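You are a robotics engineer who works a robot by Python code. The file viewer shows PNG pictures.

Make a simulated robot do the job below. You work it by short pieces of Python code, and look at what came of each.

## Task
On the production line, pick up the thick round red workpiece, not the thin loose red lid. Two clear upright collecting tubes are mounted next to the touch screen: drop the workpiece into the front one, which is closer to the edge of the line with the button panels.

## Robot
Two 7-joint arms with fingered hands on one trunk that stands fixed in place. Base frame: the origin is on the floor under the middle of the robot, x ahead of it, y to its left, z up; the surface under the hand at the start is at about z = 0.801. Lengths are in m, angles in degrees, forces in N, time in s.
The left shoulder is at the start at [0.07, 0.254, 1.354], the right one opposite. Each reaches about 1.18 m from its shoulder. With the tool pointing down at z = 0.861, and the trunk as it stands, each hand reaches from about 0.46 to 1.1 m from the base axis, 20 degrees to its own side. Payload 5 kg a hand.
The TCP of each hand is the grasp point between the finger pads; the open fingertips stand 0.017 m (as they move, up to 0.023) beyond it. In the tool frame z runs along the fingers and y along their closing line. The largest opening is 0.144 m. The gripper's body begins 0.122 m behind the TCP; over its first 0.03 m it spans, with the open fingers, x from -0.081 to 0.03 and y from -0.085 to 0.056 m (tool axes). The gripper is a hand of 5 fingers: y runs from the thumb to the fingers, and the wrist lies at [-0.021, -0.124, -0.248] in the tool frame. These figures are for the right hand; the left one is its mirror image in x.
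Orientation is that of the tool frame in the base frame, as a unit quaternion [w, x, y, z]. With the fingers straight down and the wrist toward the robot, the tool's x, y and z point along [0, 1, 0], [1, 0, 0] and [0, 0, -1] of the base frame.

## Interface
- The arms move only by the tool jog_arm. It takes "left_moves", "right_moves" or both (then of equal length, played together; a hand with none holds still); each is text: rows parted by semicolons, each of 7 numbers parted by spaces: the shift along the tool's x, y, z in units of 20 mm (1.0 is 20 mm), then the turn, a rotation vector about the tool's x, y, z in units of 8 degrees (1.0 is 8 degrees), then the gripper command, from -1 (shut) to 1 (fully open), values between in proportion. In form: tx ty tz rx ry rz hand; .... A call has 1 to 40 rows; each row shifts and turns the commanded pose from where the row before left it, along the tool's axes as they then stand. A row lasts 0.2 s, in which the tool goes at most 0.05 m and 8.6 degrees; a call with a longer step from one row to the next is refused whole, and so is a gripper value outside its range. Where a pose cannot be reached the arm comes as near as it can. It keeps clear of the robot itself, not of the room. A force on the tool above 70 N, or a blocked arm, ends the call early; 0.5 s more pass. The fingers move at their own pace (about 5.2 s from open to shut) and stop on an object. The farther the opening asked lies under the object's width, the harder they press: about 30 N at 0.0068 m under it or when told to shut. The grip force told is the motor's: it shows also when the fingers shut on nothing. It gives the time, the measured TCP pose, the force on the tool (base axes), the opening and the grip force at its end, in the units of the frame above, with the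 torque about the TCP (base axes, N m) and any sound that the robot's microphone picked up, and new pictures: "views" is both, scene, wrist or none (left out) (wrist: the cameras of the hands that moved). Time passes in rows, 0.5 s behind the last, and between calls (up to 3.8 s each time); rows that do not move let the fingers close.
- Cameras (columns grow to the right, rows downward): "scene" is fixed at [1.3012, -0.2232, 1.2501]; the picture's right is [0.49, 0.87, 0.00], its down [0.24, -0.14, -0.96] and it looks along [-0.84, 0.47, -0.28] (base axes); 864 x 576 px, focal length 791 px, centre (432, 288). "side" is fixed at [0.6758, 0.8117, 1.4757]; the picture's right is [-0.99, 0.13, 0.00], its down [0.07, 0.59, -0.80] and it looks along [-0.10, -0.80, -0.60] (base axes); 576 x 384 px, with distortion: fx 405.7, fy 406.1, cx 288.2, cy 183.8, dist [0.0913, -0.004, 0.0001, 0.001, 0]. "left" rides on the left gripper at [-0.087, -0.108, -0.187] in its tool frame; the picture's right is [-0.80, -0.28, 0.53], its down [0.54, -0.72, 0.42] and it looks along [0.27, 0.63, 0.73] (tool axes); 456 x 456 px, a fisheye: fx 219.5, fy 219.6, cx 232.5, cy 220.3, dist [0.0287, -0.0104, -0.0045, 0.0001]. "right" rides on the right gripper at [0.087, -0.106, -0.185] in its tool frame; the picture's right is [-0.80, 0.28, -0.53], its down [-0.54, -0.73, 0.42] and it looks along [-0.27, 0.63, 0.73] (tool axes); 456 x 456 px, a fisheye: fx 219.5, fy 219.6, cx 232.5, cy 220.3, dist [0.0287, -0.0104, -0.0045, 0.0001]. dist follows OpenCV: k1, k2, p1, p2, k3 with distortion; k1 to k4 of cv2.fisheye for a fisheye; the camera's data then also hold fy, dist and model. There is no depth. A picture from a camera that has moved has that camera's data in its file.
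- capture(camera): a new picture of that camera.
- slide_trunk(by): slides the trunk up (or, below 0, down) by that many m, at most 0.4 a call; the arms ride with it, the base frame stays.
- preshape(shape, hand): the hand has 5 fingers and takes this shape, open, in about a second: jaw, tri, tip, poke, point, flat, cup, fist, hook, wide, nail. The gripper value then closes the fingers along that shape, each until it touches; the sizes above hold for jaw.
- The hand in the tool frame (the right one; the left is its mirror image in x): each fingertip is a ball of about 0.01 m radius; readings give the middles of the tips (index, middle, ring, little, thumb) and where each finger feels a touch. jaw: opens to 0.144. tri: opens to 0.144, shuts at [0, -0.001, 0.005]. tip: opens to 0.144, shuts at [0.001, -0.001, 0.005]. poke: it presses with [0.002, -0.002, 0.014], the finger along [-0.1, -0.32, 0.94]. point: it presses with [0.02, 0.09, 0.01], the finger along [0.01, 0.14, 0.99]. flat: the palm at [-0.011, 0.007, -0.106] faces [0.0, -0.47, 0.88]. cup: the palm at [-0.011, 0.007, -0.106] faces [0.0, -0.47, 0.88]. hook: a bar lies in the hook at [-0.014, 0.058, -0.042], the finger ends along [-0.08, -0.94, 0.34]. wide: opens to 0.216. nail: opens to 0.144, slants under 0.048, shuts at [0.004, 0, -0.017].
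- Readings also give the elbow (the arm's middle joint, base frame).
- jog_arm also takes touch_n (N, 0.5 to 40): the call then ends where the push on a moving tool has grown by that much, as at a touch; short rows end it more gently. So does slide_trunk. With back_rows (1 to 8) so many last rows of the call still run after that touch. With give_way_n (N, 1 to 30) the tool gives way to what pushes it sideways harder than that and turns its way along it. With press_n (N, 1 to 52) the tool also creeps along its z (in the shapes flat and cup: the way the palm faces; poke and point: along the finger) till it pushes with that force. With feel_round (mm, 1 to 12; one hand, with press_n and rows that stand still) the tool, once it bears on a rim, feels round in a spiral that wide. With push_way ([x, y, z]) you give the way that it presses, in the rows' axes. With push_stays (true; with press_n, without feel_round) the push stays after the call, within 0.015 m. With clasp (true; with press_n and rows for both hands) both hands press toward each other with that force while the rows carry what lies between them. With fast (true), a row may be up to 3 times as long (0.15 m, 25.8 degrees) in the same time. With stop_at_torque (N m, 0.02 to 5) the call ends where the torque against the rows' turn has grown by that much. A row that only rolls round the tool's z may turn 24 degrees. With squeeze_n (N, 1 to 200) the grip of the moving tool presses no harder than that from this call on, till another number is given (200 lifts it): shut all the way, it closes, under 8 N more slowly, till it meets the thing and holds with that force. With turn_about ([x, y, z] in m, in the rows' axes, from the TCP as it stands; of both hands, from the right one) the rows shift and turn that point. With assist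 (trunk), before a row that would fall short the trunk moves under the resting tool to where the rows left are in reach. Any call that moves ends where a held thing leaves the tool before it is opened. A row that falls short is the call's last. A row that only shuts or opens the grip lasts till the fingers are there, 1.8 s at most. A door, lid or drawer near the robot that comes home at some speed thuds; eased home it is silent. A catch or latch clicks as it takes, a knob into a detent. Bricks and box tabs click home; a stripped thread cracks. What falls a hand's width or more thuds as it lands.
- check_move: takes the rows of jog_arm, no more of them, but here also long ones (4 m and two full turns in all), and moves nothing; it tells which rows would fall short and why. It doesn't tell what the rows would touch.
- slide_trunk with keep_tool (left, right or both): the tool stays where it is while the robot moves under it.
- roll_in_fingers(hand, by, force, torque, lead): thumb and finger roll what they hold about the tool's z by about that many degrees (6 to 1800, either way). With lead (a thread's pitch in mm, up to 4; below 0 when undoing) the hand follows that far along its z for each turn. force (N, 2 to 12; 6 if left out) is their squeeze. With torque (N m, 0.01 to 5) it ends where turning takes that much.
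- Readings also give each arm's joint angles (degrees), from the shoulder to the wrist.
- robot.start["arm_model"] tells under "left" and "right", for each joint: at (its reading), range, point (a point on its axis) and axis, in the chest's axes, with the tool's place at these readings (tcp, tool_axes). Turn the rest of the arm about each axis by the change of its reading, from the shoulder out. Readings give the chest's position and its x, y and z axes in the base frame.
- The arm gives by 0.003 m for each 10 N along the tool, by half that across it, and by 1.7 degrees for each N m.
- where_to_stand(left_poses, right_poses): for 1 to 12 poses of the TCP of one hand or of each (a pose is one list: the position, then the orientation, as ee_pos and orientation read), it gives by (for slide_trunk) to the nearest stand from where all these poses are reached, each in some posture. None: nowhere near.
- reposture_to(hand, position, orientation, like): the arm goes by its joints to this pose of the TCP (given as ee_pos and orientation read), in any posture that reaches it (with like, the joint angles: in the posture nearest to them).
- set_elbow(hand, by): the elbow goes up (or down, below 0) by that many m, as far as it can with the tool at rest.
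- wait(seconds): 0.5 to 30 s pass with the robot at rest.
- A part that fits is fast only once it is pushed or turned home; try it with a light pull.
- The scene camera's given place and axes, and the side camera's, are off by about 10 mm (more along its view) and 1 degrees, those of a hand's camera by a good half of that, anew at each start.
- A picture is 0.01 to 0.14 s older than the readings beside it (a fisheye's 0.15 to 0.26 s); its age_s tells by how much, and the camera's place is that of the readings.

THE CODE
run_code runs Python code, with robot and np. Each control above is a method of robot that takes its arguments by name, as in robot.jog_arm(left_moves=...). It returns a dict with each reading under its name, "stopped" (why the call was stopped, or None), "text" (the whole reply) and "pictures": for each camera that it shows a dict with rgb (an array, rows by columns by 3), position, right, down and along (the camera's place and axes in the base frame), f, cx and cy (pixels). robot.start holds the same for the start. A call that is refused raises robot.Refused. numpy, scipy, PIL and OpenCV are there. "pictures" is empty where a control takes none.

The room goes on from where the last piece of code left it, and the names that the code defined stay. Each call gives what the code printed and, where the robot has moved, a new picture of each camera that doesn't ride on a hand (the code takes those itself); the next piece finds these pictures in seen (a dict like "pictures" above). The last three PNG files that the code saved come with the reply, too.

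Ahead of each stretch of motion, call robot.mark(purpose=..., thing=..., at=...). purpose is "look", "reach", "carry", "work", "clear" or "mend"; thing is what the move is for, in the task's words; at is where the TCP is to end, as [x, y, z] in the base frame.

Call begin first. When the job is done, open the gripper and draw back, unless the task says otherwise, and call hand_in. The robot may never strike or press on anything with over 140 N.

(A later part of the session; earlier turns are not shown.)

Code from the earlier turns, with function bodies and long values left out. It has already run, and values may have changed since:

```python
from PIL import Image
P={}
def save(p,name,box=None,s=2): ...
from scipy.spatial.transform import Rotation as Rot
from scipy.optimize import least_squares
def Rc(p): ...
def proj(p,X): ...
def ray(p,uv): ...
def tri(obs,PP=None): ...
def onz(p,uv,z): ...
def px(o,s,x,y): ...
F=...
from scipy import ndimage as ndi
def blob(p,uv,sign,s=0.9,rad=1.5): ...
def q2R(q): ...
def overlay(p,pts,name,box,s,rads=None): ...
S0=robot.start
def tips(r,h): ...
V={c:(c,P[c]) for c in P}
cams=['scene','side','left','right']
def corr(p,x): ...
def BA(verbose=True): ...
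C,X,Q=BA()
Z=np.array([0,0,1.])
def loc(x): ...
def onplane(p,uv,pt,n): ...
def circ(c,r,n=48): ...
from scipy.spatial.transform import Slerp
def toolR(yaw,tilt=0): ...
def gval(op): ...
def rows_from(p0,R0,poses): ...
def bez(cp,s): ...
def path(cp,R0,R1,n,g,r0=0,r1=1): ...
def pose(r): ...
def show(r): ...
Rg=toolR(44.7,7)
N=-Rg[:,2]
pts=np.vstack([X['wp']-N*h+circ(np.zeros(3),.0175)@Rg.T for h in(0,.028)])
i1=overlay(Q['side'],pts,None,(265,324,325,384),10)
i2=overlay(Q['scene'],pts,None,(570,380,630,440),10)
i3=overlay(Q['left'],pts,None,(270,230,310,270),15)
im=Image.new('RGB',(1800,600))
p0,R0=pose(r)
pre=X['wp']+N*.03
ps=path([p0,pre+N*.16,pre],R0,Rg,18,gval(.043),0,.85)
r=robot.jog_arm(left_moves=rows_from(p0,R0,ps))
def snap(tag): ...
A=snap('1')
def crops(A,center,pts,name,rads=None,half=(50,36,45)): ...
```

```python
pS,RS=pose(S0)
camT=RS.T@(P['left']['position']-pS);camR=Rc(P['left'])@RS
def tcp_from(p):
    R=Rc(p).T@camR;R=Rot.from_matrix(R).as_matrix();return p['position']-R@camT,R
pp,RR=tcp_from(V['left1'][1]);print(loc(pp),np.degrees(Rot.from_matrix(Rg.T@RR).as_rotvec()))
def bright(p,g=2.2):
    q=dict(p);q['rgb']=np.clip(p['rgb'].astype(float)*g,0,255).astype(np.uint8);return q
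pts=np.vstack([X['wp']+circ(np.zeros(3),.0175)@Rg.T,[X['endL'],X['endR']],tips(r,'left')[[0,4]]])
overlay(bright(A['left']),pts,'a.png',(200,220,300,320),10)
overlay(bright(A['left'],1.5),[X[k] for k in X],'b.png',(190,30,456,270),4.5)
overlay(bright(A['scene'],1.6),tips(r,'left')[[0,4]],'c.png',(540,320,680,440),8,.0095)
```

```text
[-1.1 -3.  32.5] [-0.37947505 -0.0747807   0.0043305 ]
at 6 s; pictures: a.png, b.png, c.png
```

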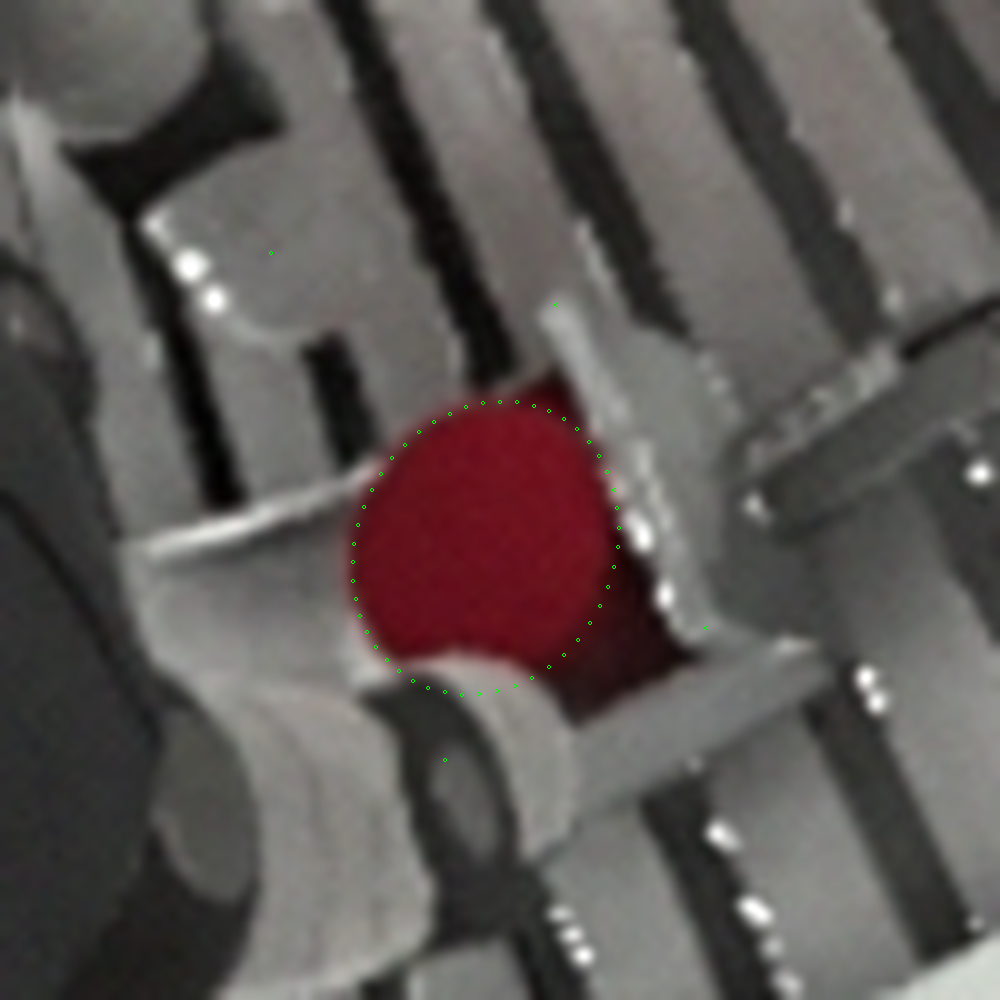

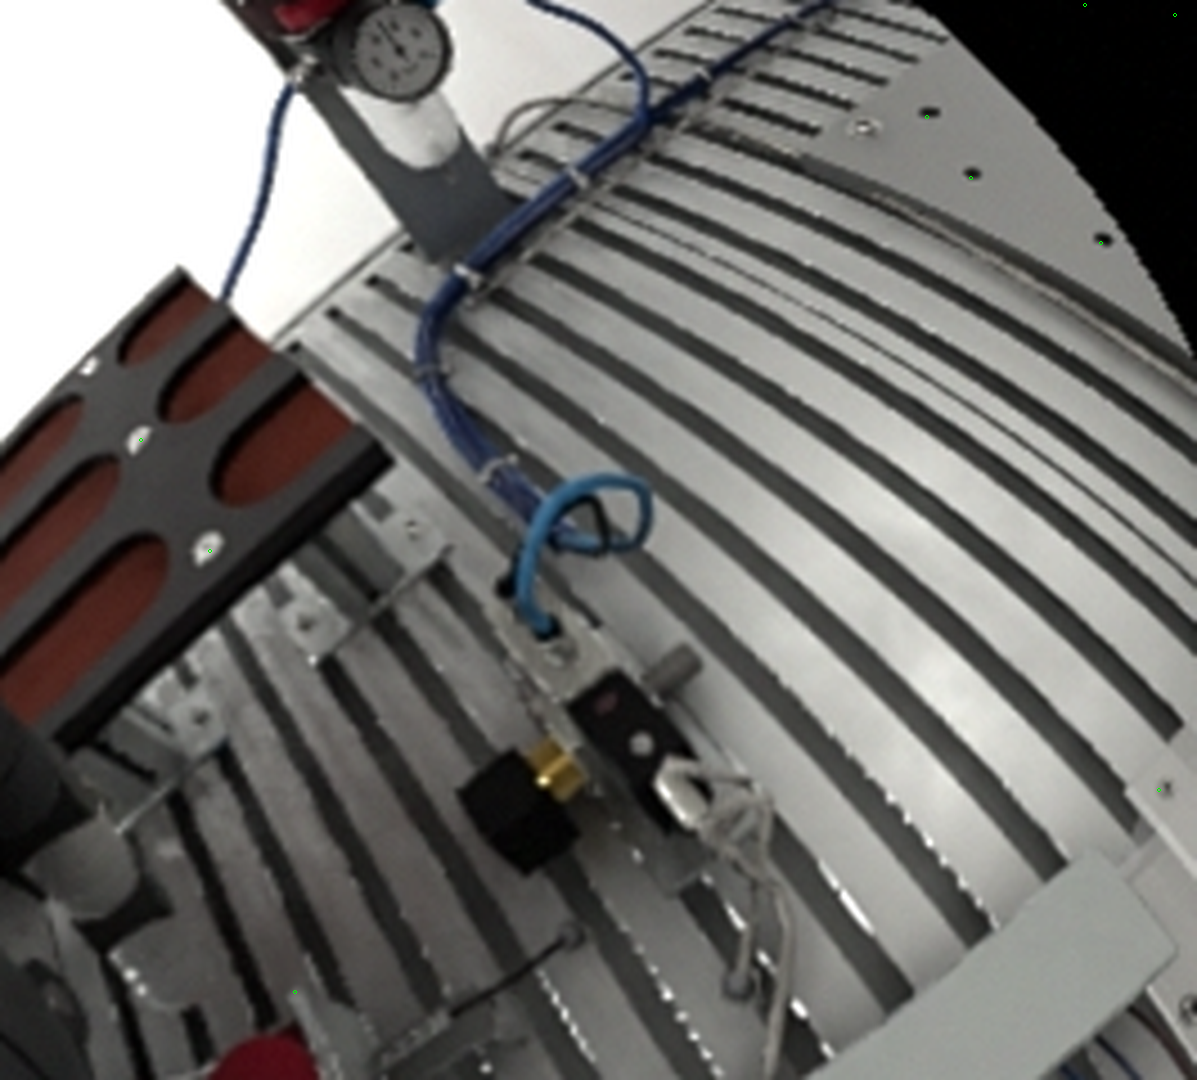

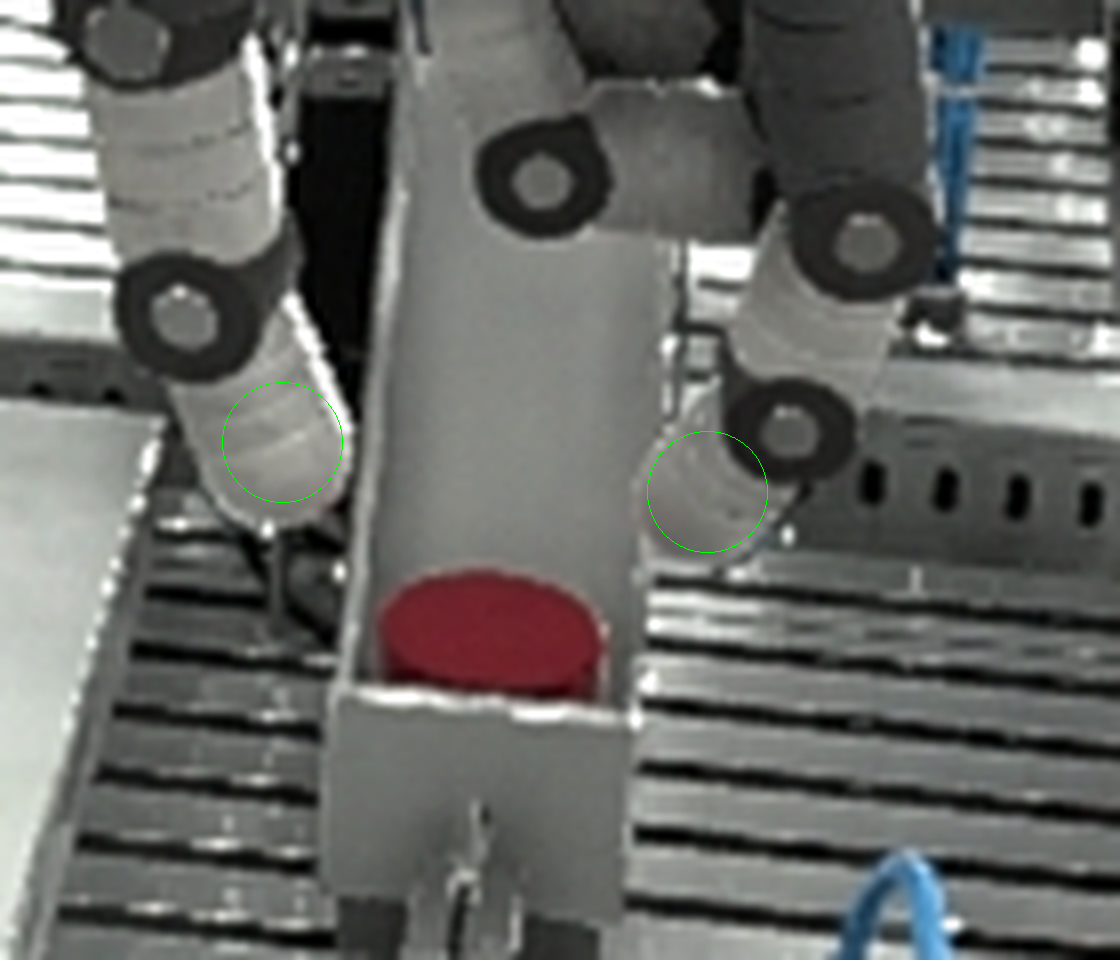

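```python
o=(190,30)
for k,xy in dict(h0=(929,112),h1=(973,173),h2=(1103,239),t0=(207,548),t1=(139,440),bs0=(1165,788)).items(): F[k]['left1']=px(o,4.5,*xy)
F['wp']['left1']=px((200,220),10,483,545);F['endR']['left1']=px((200,220),10,553,305);F['endL']['left1']=px((200,220),10,703,632)
C,X,Q=BA(False)
for c in cams: print(c,np.degrees(C[c][:3]).round(2),(C[c][3:]*1000).round(1))
for k in ['wp','front','back','endL','endR','t0','h0','bs0']: print(k,X[k].round(4),{v:np.round(proj(Q[v],X[k])[0]-uv,1).tolist() for v,uv in F[k].items()})
tp=pp+np.array(r['left_fingertips'])[[0,4]]@RR.T
print(loc(pp),loc(tp))
i1=overlay(bright(Q['left1']),tp,None,(200,220,300,320),8,.0105)
i2=overlay(bright(Q['scene1'],1.6),tp,None,(550,330,650,430),8,.0105)
im=Image.new('RGB',(1600,800));im.paste(i1,(0,0));im.paste(i2,(800,0));im.save('a.png')
```

```text
scene [-0.2  -0.82 -0.11] [-4.  -1.1  6.9]
side [-0.51 -0.59 -0.33] [ 0.3 -5.2  7.7]
left [-0.19 -0.3  -0.44] [ 1.  -0.9  6.2]
right [ 0.04 -0.25 -0.3 ] [ -0.1  -3.8 -16.2]
wp [0.6174 0.4141 0.8495] {'scene': [-0.1, 0.1], 'side': [-0.1, -0.0], 'left': [-0.3, -0.1], 'left1': [-0.1, 0.1]}
front [0.6623 0.1263 0.9236] {'scene': [-0.2, -0.0], 'side': [-0.2, 0.1], 'left': [-0.1, -0.1], 'right': [-0.4, -0.1]}
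back [0.7172 0.1811 0.9237] {'scene': [-0.1, 0.1], 'side': [-0.1, 0.2], 'left': [-0.0, -0.2], 'right': [-0.3, -0.1]}
endL [0.6156 0.3844 0.8462] {'scene': [-0.6, -0.2], 'side': [-0.2, 0.2], 'left': [-0.8, 0.3], 'left1': [0.2, -0.1]}
endR [0.6469 0.4169 0.8461] {'scene': [-0.3, -0.2], 'side': [-0.3, 0.4], 'left': [-0.1, -0.1], 'left1': [0.1, -0.0]}
t0 [0.7432 0.4336 0.9098] {'scene': [0.2, -0.1], 'left': [0.2, 0.1], 'side': [0.1, -0.0], 'left1': [0.1, 0.0]}
h0 [1.0214 0.2436 0.8142] {'right': [0.1, -0.2], 'left': [-0.2, -0.0], 'side': [0.1, -0.2], 'left1': [-0.1, 0.2]}
bs0 [0.7171 0.2159 0.8464] {'scene': [0.0, -0.0], 'side': [-0.0, -0.1], 'left': [0.2, 0.1], 'left1': [-0.0, -0.0]}
[-1.6 -1.6 31.4] [[ 29.4  -1.   25.2]
 [-34.7  -1.1  26.4]]
at 6 s; pictures: a.png
```

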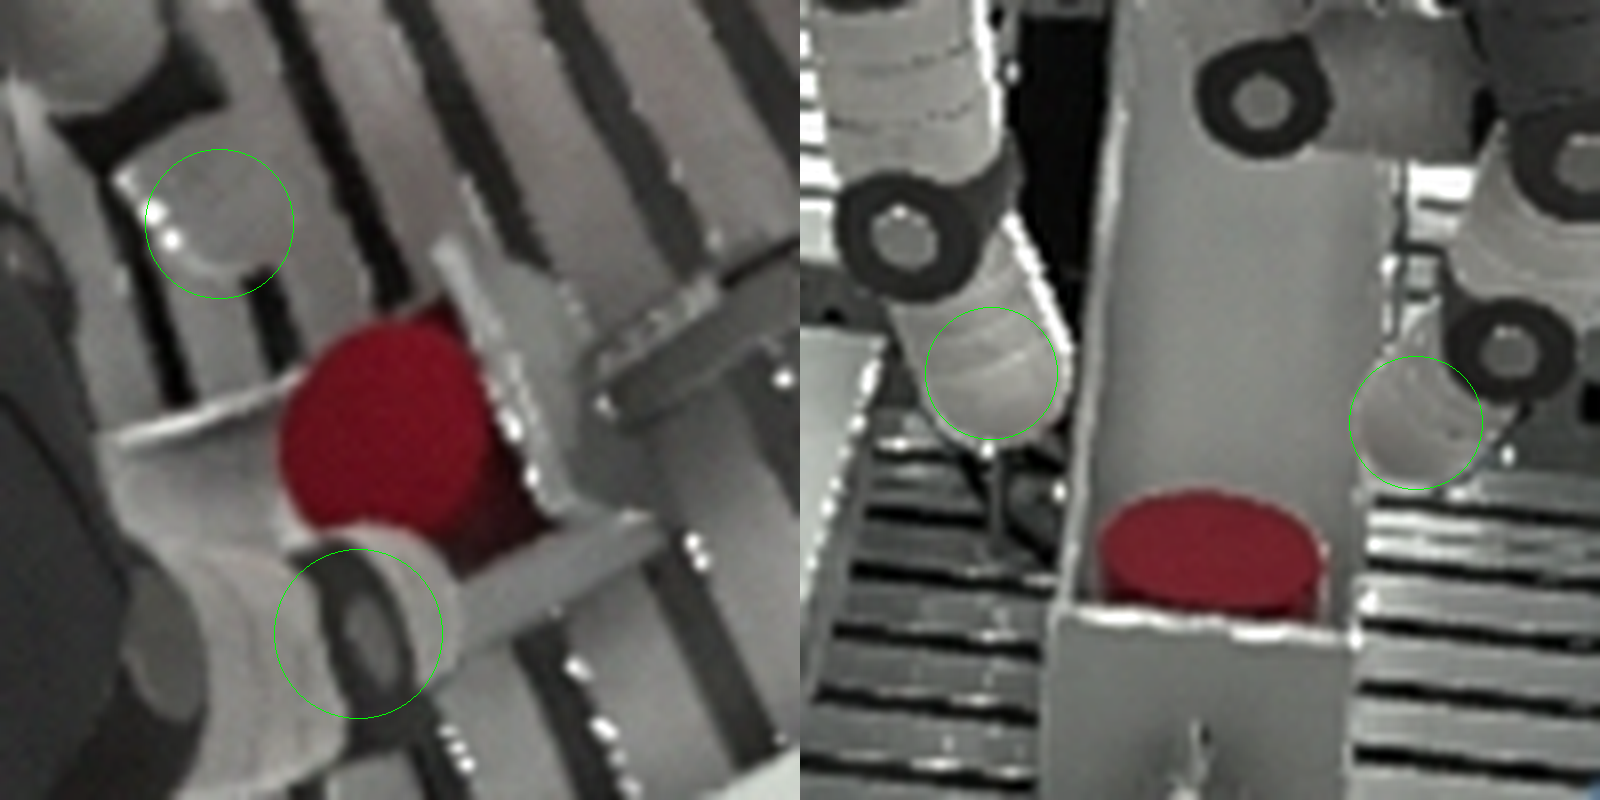

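```python
g=gval(.043)
rows=[[-.0009,.0009,.005],[-.0008,.0008,.005],[0,0,.005],[0,0,.004],[0,0,.003],[0,0,.002],[0,0,.0015],[0,0,.001]]
def rw(rows,g): return '; '.join(' '.join('%.4f'%(v/.02) for v in x)+' 0 0 0 %.4f'%g for x in rows)
r=robot.jog_arm(left_moves=rw(rows,g),touch_n=2.5);show(r)
def look(tag,center,half=50):
    A=snap(tag);pp,RR=tcp_from(V['left'+tag][1]);tp=pp+np.array(r['left_fingertips'])[[0,4]]@RR.T
    print('tcp',pp.round(4),loc(pp),'tips',loc(tp))
    im=Image.new('RGB',(1600,800))
    for i,c in enumerate(('left','scene')):
        u,v=proj(A[c],center)[0].round().astype(int);box=(int(u-half),int(v-half),int(u+half),int(v+half));print(c,box)
        im.paste(overlay(bright(A[c],(2.2,1.6)[i]),tp,None,box,400/half),(800*i,0))
    im.save('a.png');return A,pp,RR
A,pp,RR=look('2',X['wp'])
```

```text
stopped: None
clock: 7.5
left_ee_pos: [0.6169, 0.4136, 0.8547]
left_orientation: [-0.057, 0.383, 0.921, 0.026]
left_force: [0.2, -0.3, -1.2]
left_moment: [0.02, 0.05, -0.02]
left_opening: 0.0407
left_grip_force: 0.1
left_shape: tip
left_fingertips: [[-0.0002, 0.031, 0.0064], [0.0118, -0.0046, -0.0665], [0.0351, -0.0102, -0.0792], [0.0511, -0.012, -0.0885], [-0.0001, -0.0331, 0.0048]]
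left_joint angles: [15.5, 45.9, -29.8, 117.9, 9.6, -102.6, 74.7]
left_elbow: [0.1907, 0.576, 1.0364]
left joints allow a turn about the tool's z of: [260.0, -20.0]
trunk travel left (down, up): [-0.452, 0.488]
tcp [0.6175 0.4135 0.8531] [-0.3 -0.5  3.6] tips [[ 30.8   0.   -2.6]
 [-33.3   0.   -1.4]]
left (183, 220, 283, 320)
scene (551, 349, 651, 449)
at 8 s; pictures: scene, side, a.png
```

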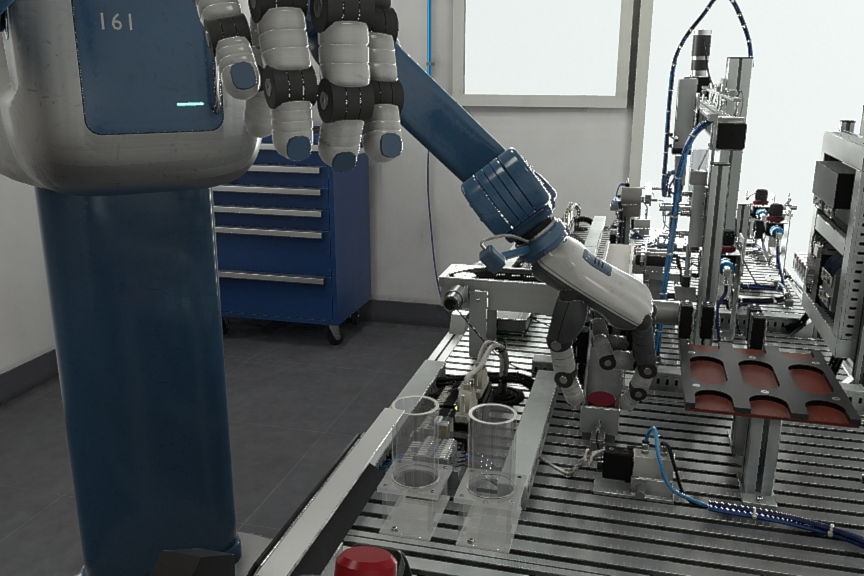

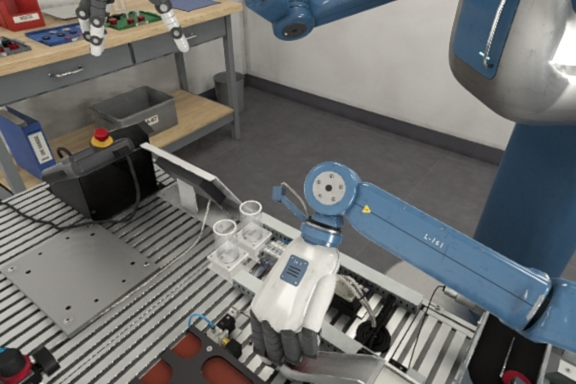

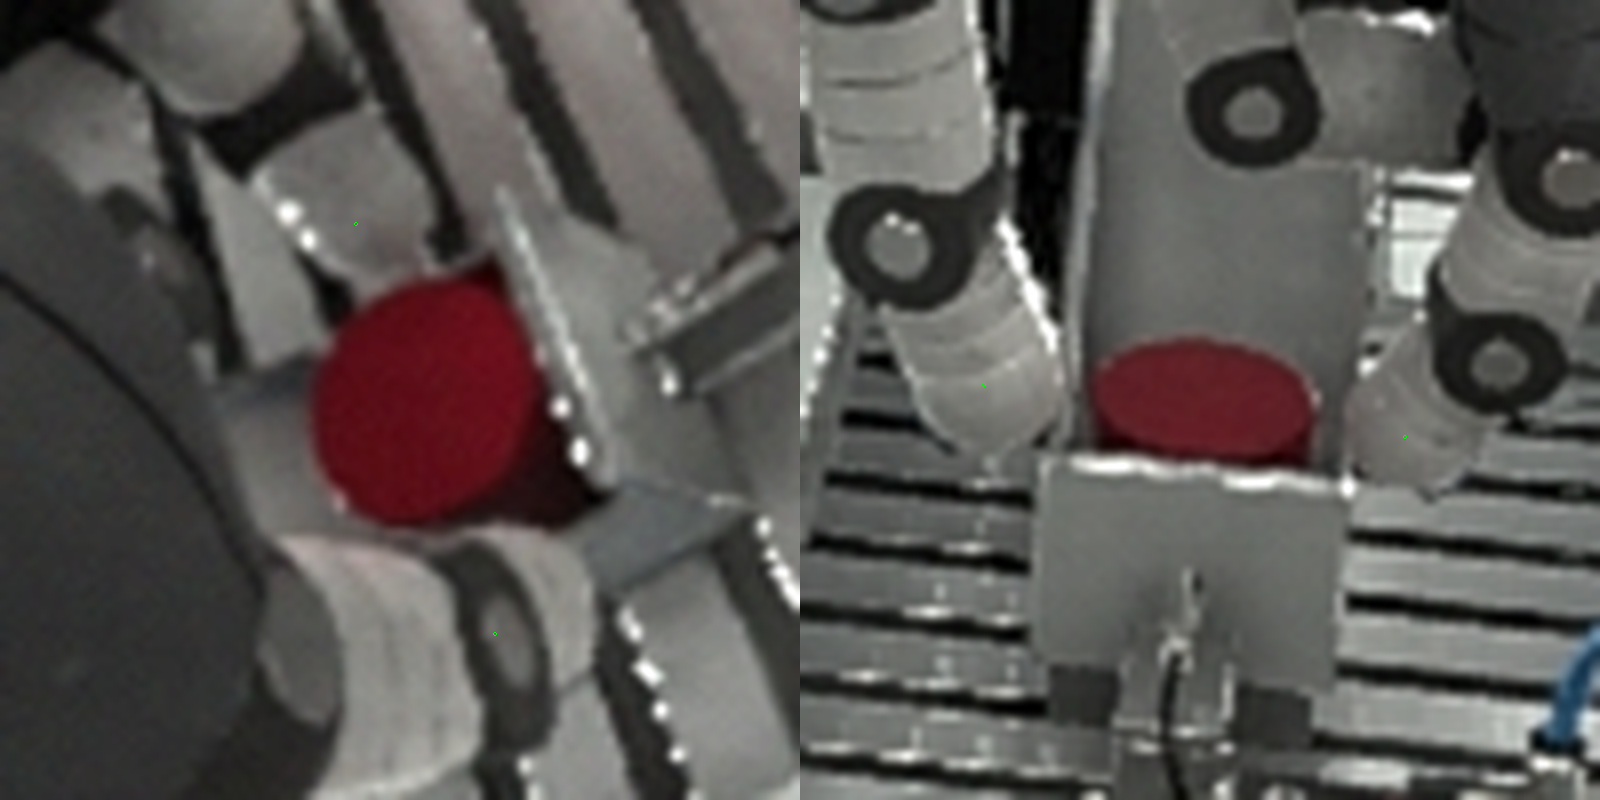

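```python
r=robot.jog_arm(left_moves=rw([[0,0,0]]*3,-1),squeeze_n=9);show(r)
A,pp,RR=look('3',X['wp'])
```

```text
stopped: None
clock: 9.3
left_ee_pos: [0.6169, 0.4135, 0.8548]
left_orientation: [-0.057, 0.383, 0.921, 0.026]
left_force: [-1.0, 0.9, -0.2]
left_mean force: [0.12, -0.09, 0.0]
left_moment: [0.0, -0.01, 0.01]
left_opening: 0.0291
left_grip_force: 9.1
left_shape: tip
left_fingertips: [[0.0001, 0.0262, 0.0058], [0.0118, -0.0048, -0.0808], [0.0354, -0.0086, -0.0908], [0.0521, -0.0082, -0.0978], [0.0006, -0.0251, 0.0042]]
left_touch: [[0.0016, 0.0196, 0.006], -, -, -, [0.0017, -0.0163, 0.0046]]
left_joint angles: [15.5, 45.9, -29.8, 117.9, 9.6, -102.6, 74.7]
left_elbow: [0.1907, 0.576, 1.0364]
left joints allow a turn about the tool's z of: [260.0, -20.0]
trunk travel left (down, up): [-0.452, 0.488]
tcp [0.6175 0.4134 0.8532] [-0.4 -0.5  3.7] tips [[ 25.8   0.2  -1.9]
 [-25.5   0.6  -0.5]]
left (183, 220, 283, 320)
scene (551, 349, 651, 449)
at 9 s; pictures: scene, side, a.png
```

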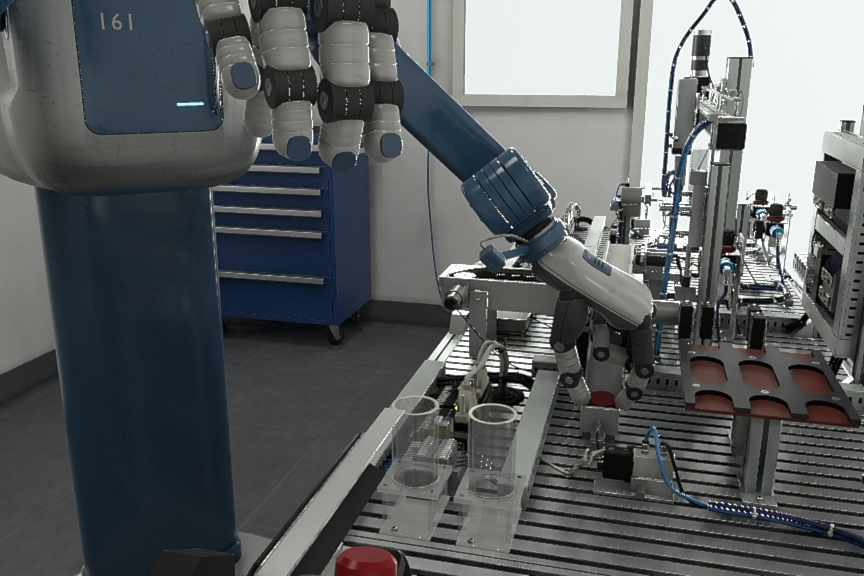

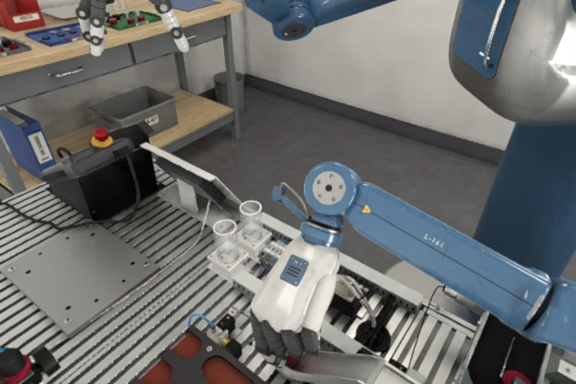

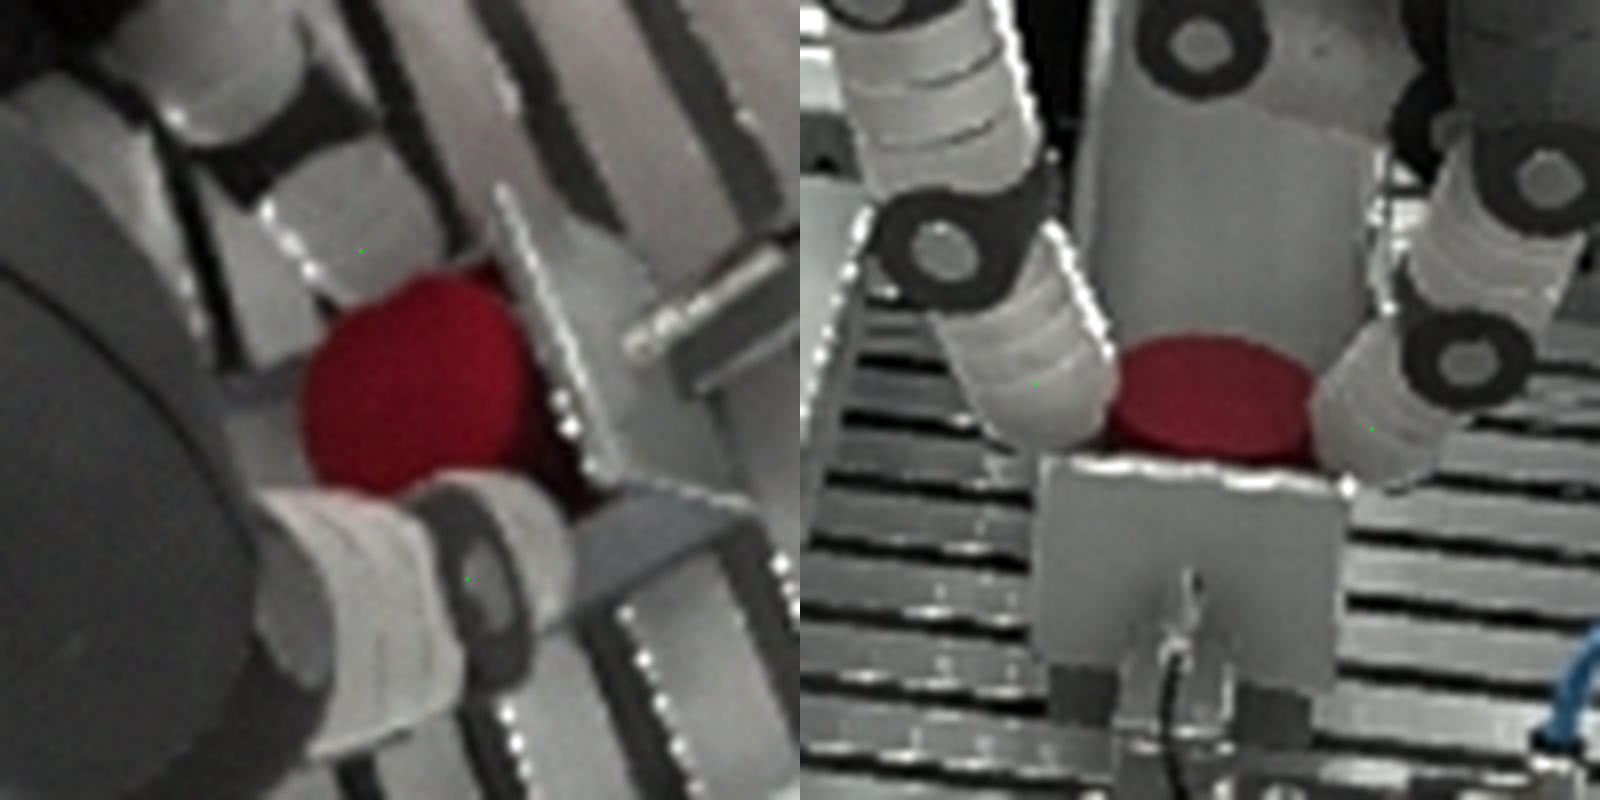

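```python
robot.mark(purpose='carry',thing='thick round red workpiece, to the front collecting tube',at=(X['front']+Z*.018).round(4).tolist())
r=robot.jog_arm(left_moves=rw([[0,0,-d] for d in(.003,.005,.007,.008,.008,.008,.006)],-1));show(r)
A,pp,RR=look('4',X['wp']+N*.035)
```

```text
stopped: None
clock: 11.1
left_ee_pos: [0.622, 0.4099, 0.8988]
left_orientation: [-0.057, 0.383, 0.921, 0.026]
left_force: [-0.1, -1.3, -0.6]
left_moment: [-0.01, -0.02, 0.0]
left_opening: 0.0284
left_grip_force: 9.1
left_shape: tip
left_fingertips: [[0.0001, 0.0262, 0.0058], [0.0118, -0.003, -0.0828], [0.0355, -0.0072, -0.0918], [0.0519, -0.0085, -0.1001], [0.0006, -0.0251, 0.0042]]
left_touch: [[0.0003, 0.019, 0.0057], -, -, -, [0.0021, -0.0161, 0.0043]]
left_joint angles: [18.9, 46.3, -28.9, 120.5, 12.2, -107.4, 73.3]
left_elbow: [0.2071, 0.5808, 1.0442]
left joints allow a turn about the tool's z of: [260.0, -10.0]
trunk travel left (down, up): [-0.452, 0.488]
tcp [0.6241 0.4098 0.8969] [ 1.8 -7.7 47.4] tips [[ 28.   -7.   41.8]
 [-23.3  -6.6  43.1]]
left (187, 225, 287, 325)
scene (552, 324, 652, 424)
at 11 s; pictures: scene, side, a.png
```

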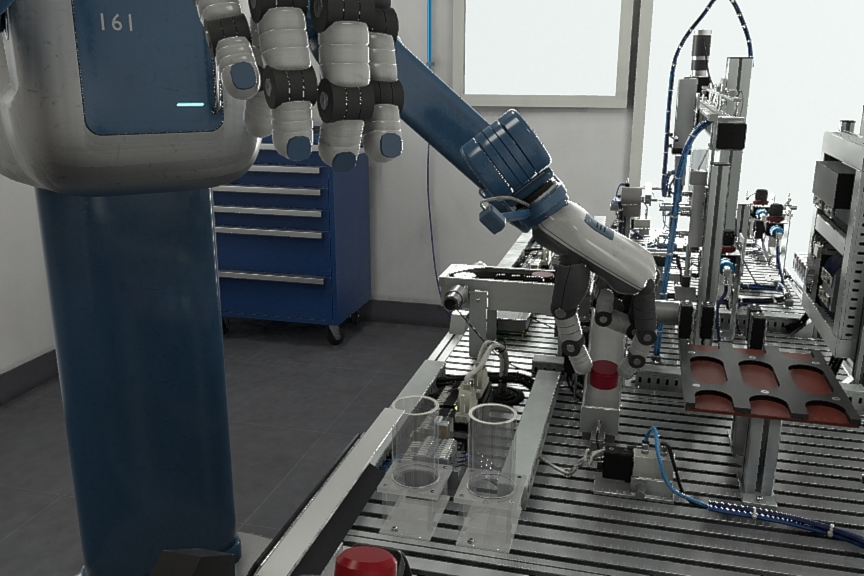

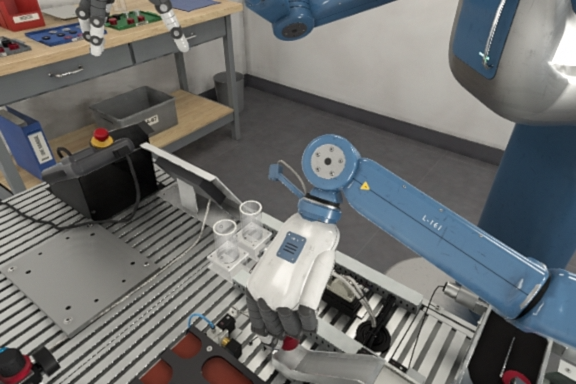

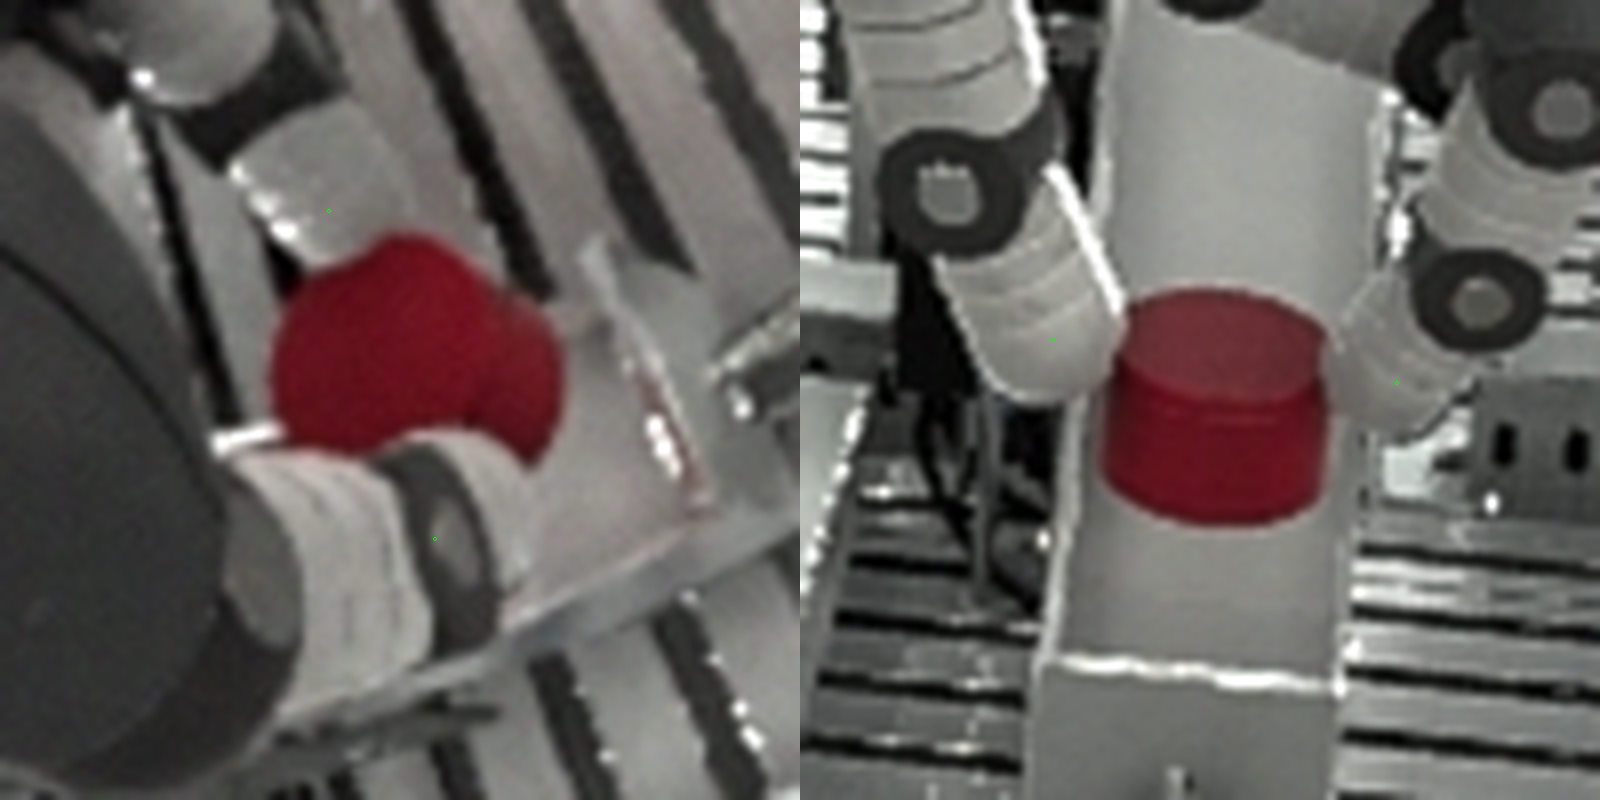

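```python
p0=(pose(r)[0]+pp)/2;R0=pose(r)[1]
Rt=toolR(32);off=np.array([.002,.0008,.026])
over=X['front']+Z*.014-Rt@off
ps=path([p0,p0+np.array([.005,-.03,.12]),over+np.array([0,.03,.075]),over],R0,Rt,17,-1,.1,.85)
mv=rows_from(p0,R0,ps)
ck=robot.check_move(left_moves=mv)['text'];print(ck)
assert ck.startswith('every row')
r=robot.jog_arm(left_moves=mv);show(r)
A=snap('5');pp,RR=tcp_from(V['left5'][1]);print(over,pp,np.degrees(Rot.from_matrix(Rt.T@RR).as_rotvec()))
pts=np.vstack([circ(X['front'],.02175,24)])
A2=dict(A);A2['left']=bright(A['left'],1.5)
crops(A2,X['front']+Z*.015,pts,'a.png',None,(50,30,45))
save(A['left'],'b.png')
```

```text
every row is in reach
left fingertips at the last pose, as now bent (base frame): [[0.683, 0.138, 0.959], [0.652, 0.133, 1.048], [0.636, 0.151, 1.057], [0.626, 0.164, 1.065], [0.64, 0.111, 0.961]]
stopped: None
clock: 14.8
left_ee_pos: [0.661, 0.1243, 0.9646]
left_orientation: [-0.001, 0.485, 0.875, 0.001]
left_force: [-0.7, -0.3, -0.7]
left_moment: [-0.04, 0.02, 0.01]
left_opening: 0.0284
left_grip_force: 8.6
left_shape: tip
left_fingertips: [[0.0001, 0.0262, 0.0058], [0.0118, -0.003, -0.0828], [0.0355, -0.0072, -0.0918], [0.0519, -0.0085, -0.1001], [0.0006, -0.0251, 0.0042]]
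left_touch: [[0.0013, 0.019, 0.0065], -, -, -, [0.0019, -0.0159, 0.0048]]
left_joint angles: [55.3, 33.2, -69.2, 119.1, 26.5, -112.5, 97.4]
left_elbow: [0.4134, 0.4809, 1.1301]
left joints allow a turn about the tool's z of: [270.0, -60.0]
trunk travel left (down, up): [-0.452, 0.488]
[0.66267217 0.12418459 0.96356431] [0.66168562 0.12459769 0.96233696] [-0.10423984  0.04317577  0.05693508]
scene (np.int64(365), np.int64(341), np.int64(465), np.int64(441)) 6.0
side (np.int64(220), np.int64(172), np.int64(280), np.int64(232)) 10.0
left (np.int64(197), np.int64(229), np.int64(287), np.int64(319)) 6.666666666666667
at 15 s; pictures: scene, side, a.png, b.png
```

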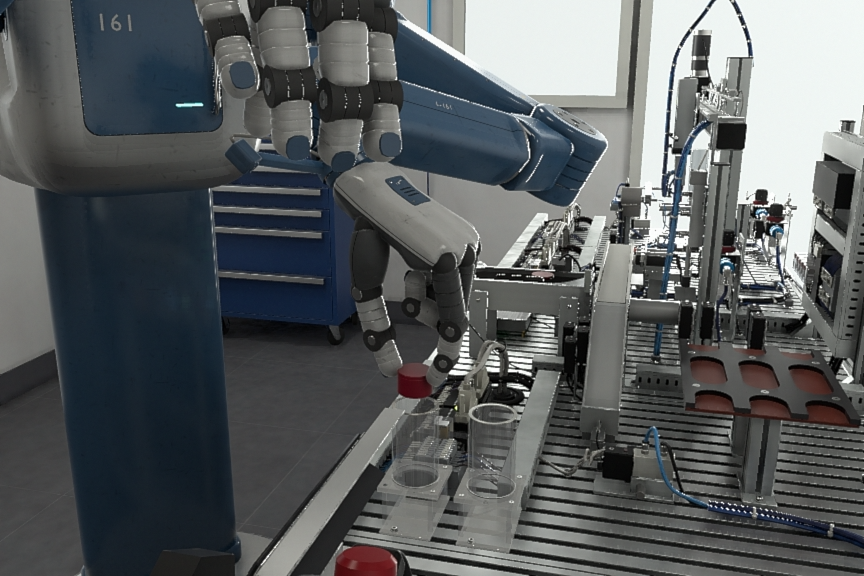

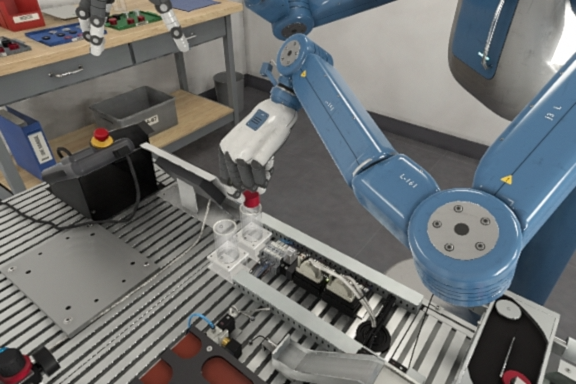

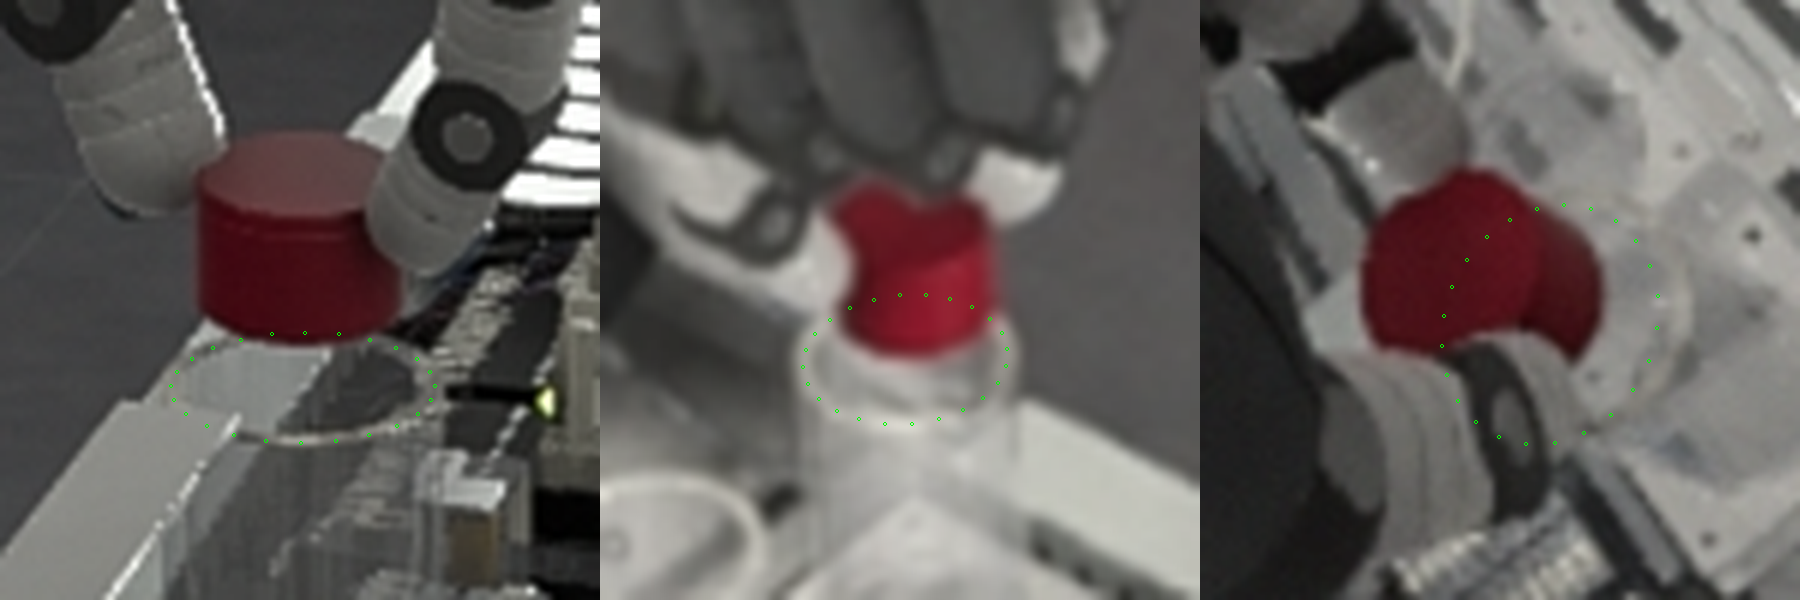

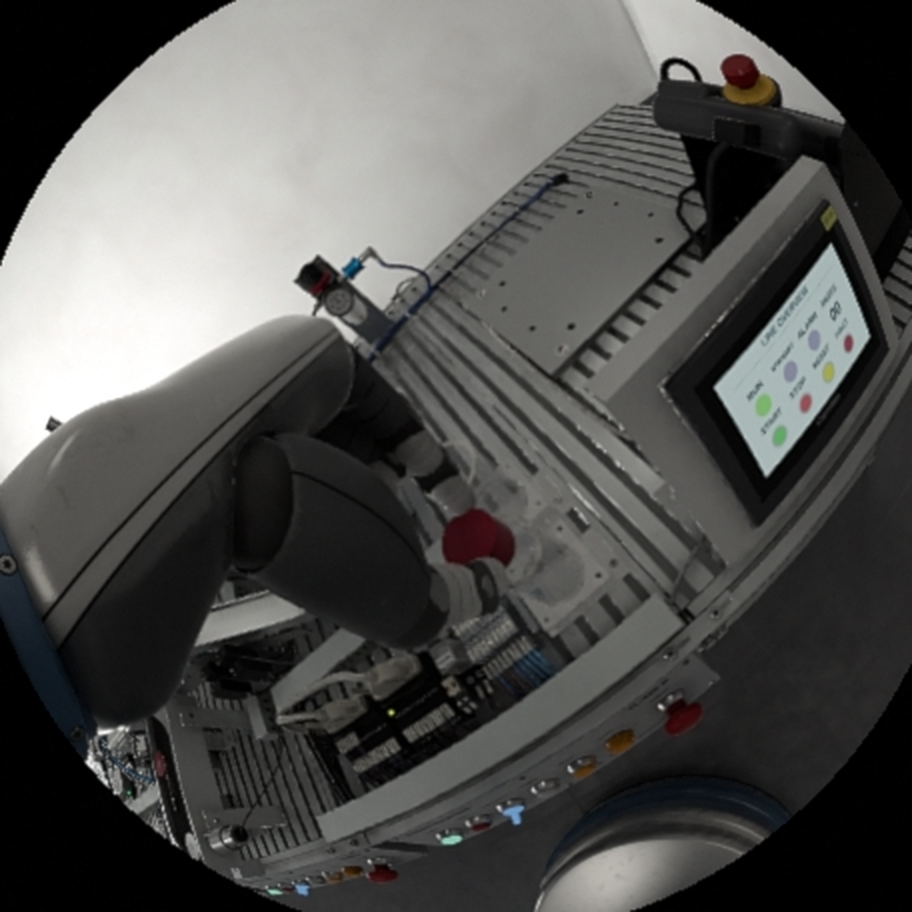

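```python
def edgepts(p,c,angs,rmax):
    im=p['rgb'].astype(float);red=im[...,0]-(im[...,1]+im[...,2])/2
    out=[]
    for a in np.radians(angs):
        t=np.arange(0,rmax,.05);xs=c[0]+t*np.cos(a);ys=c[1]+t*np.sin(a)
        v=ndi.map_coordinates(ndi.gaussian_filter(red,.6),[ys,xs],order=3);i=np.argmin(np.gradient(v));out.append((xs[i],ys[i]))
    return np.array(out)
E={'scene':edgepts(A['scene'],px((365,341),6,300,238),list(range(30,200,8))+list(range(240,300,8)),24),
   'side':edgepts(A['side'],px((220,172),10,317,280),list(range(-30,150,8)),12),
   'left':edgepts(A['left'],px((197,229),6.6667,280,280),list(range(-80,35,8))+list(range(155,225,8)),24)}
def cyl(z):
    Rm=Rot.from_rotvec([z[3],z[4],0]).as_matrix();return np.vstack([z[:3]+circ(np.zeros(3),z[5],64)@Rm.T,z[:3]+circ(Z*z[6],z[5],64)@Rm.T])
def res(z):
    o=[]
    for c in E:
        uv=proj(A[c],cyl(z))+(z[7:9] if c=='left' else 0)
        from scipy.spatial import ConvexHull
        eq=ConvexHull(uv).equations;o+=list((E[c]@eq[:,:2].T+eq[:,2]).max(1))
    return np.array(o+list(z[7:9]*.3))
s=least_squares(res,np.r_[X['front']+Z*.014,0,0,.0175,.022,0,0],loss='soft_l1',f_scale=.3,x_scale=[.001]*3+[.03]*2+[.001]*2+[1,1])
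z=s.x;print('bottom-rim mm',((z[:3]-X['front'])*1000).round(2),'tilt',np.degrees(z[3:5]),z[5:],s.fun.std())
print('rim by scene+side',(tri({k:F['front'][k] for k in('scene','side')},A)[0]-X['front'])*1000)
crops(A2,X['front']+Z*.015,np.vstack([cyl(z)[::2],circ(X['front'],.02175,24)]),'a.png',None,(35,20,35))
```

```text
bottom-rim mm [-3.61  0.87 14.52] tilt [-0.09809533  5.09151458] [ 0.01657485  0.02200347  2.57134756 -2.35971623] 0.28611265903762056
rim by scene+side [-0.32064587  0.18504078  0.10198419]
scene (np.int64(380), np.int64(356), np.int64(450), np.int64(426)) 8.571428571428571
side (np.int64(230), np.int64(182), np.int64(270), np.int64(222)) 15.0
left (np.int64(207), np.int64(239), np.int64(277), np.int64(309)) 8.571428571428571
at 15 s; pictures: a.png
```

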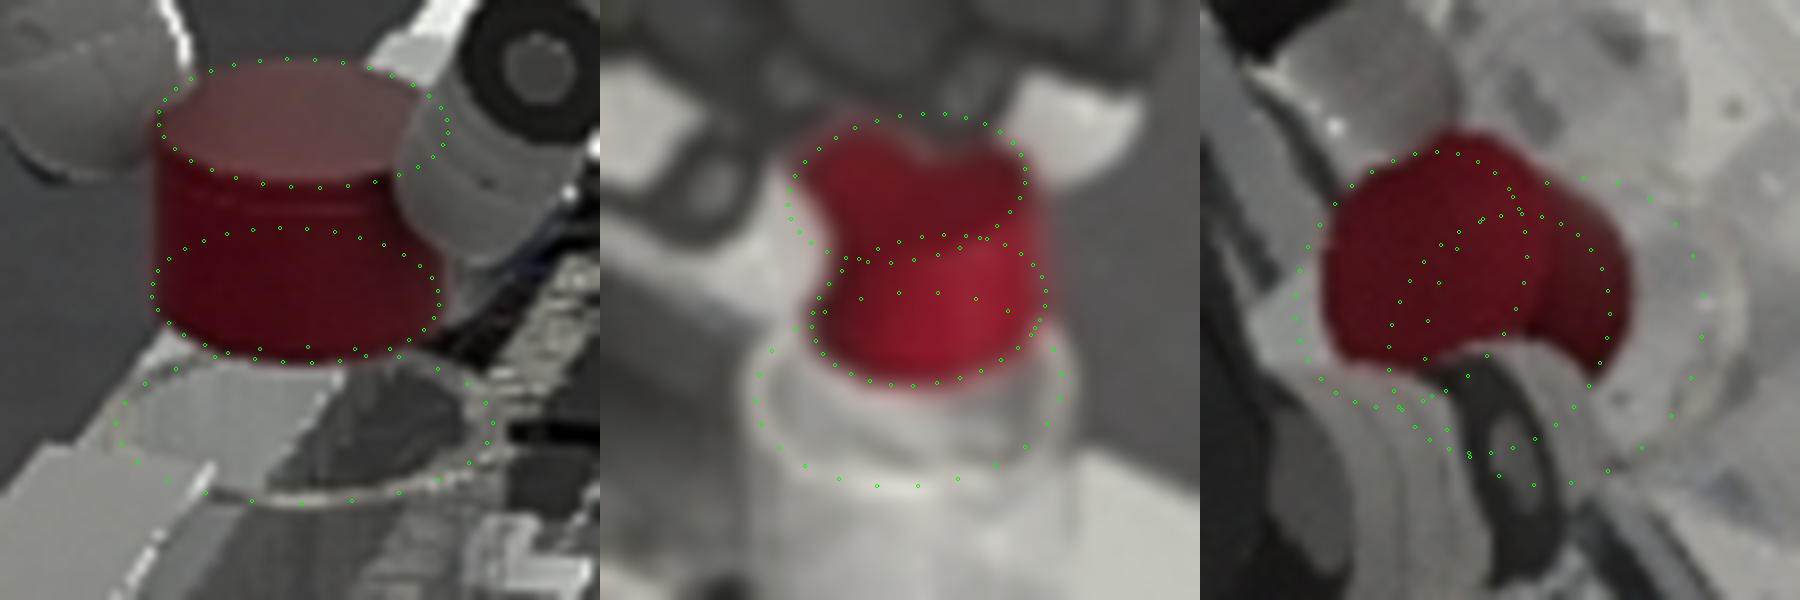

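```python
p0=(pose(r)[0]+pp)/2;R0=pose(r)[1]
R1=Rot.from_rotvec(-np.radians(3)*R0[:,1]).as_matrix()@R0
b0=p0+R0@off;b1=b0+np.array([.003,-.0006,-.012]);p1=b1-R1@off
print(R1[:,2],p1-p0)
r=robot.jog_arm(left_moves=rows_from(p0,R0,path([p0,p1+Z*.007,p1],R0,R1,5,-1)),touch_n=2.5) if False else r
```

```text
[ 0.02695709 -0.04166826 -0.99876778] [ 0.00227748  0.00055607 -0.01192725]
at 15 s; pictures: none, as the robot has not moved
```

```python
R1=Rot.from_rotvec(np.cross(-Z,np.array([.045,-.022,-1]))).as_matrix()@R0
p1=b1-R1@off
r=robot.jog_arm(left_moves=rows_from(p0,R0,path([p0,p1+Z*.007,p1],R0,R1,5,-1)),touch_n=2.5);show(r)
A=snap('6');pp,RR=tcp_from(V['left6'][1]);print(p1,pp)
A2=dict(A);A2['left']=bright(A['left'],1.3);A2['scene']=bright(A['scene'],1.5)
crops(A2,X['front']+Z*.01,np.vstack([circ(X['front']+Z*.0025,.0172,24),circ(X['front']+Z*.0245,.0172,24)]),'a.png',None,(35,20,35))
```

```text
stopped: None
clock: 16.2
left_ee_pos: [0.6625, 0.1237, 0.954]
left_orientation: [0.025, 0.485, 0.874, -0.001]
left_force: [-0.5, -0.2, -0.6]
left_moment: [-0.02, -0.02, 0.0]
left_opening: 0.0284
left_grip_force: 9.0
left_shape: tip
left_fingertips: [[0.0001, 0.0262, 0.0058], [0.0118, -0.003, -0.0828], [0.0355, -0.0072, -0.0918], [0.0519, -0.0085, -0.1001], [0.0006, -0.0251, 0.0042]]
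left_touch: [[0.0011, 0.0191, 0.0059], -, -, -, [0.0023, -0.0155, 0.0046]]
left_joint angles: [53.7, 34.2, -69.6, 120.0, 23.5, -109.7, 98.9]
left_elbow: [0.403, 0.4886, 1.1245]
left joints allow a turn about the tool's z of: [270.0, -60.0]
trunk travel left (down, up): [-0.452, 0.488]
[0.66317209 0.1244212  0.95150212] [0.66221559 0.12255667 0.95280729]
scene (np.int64(380), np.int64(361), np.int64(450), np.int64(431)) 8.571428571428571
side (np.int64(230), np.int64(184), np.int64(270), np.int64(224)) 15.0
left (np.int64(203), np.int64(239), np.int64(273), np.int64(309)) 8.571428571428571
at 16 s; pictures: scene, side, a.png
```

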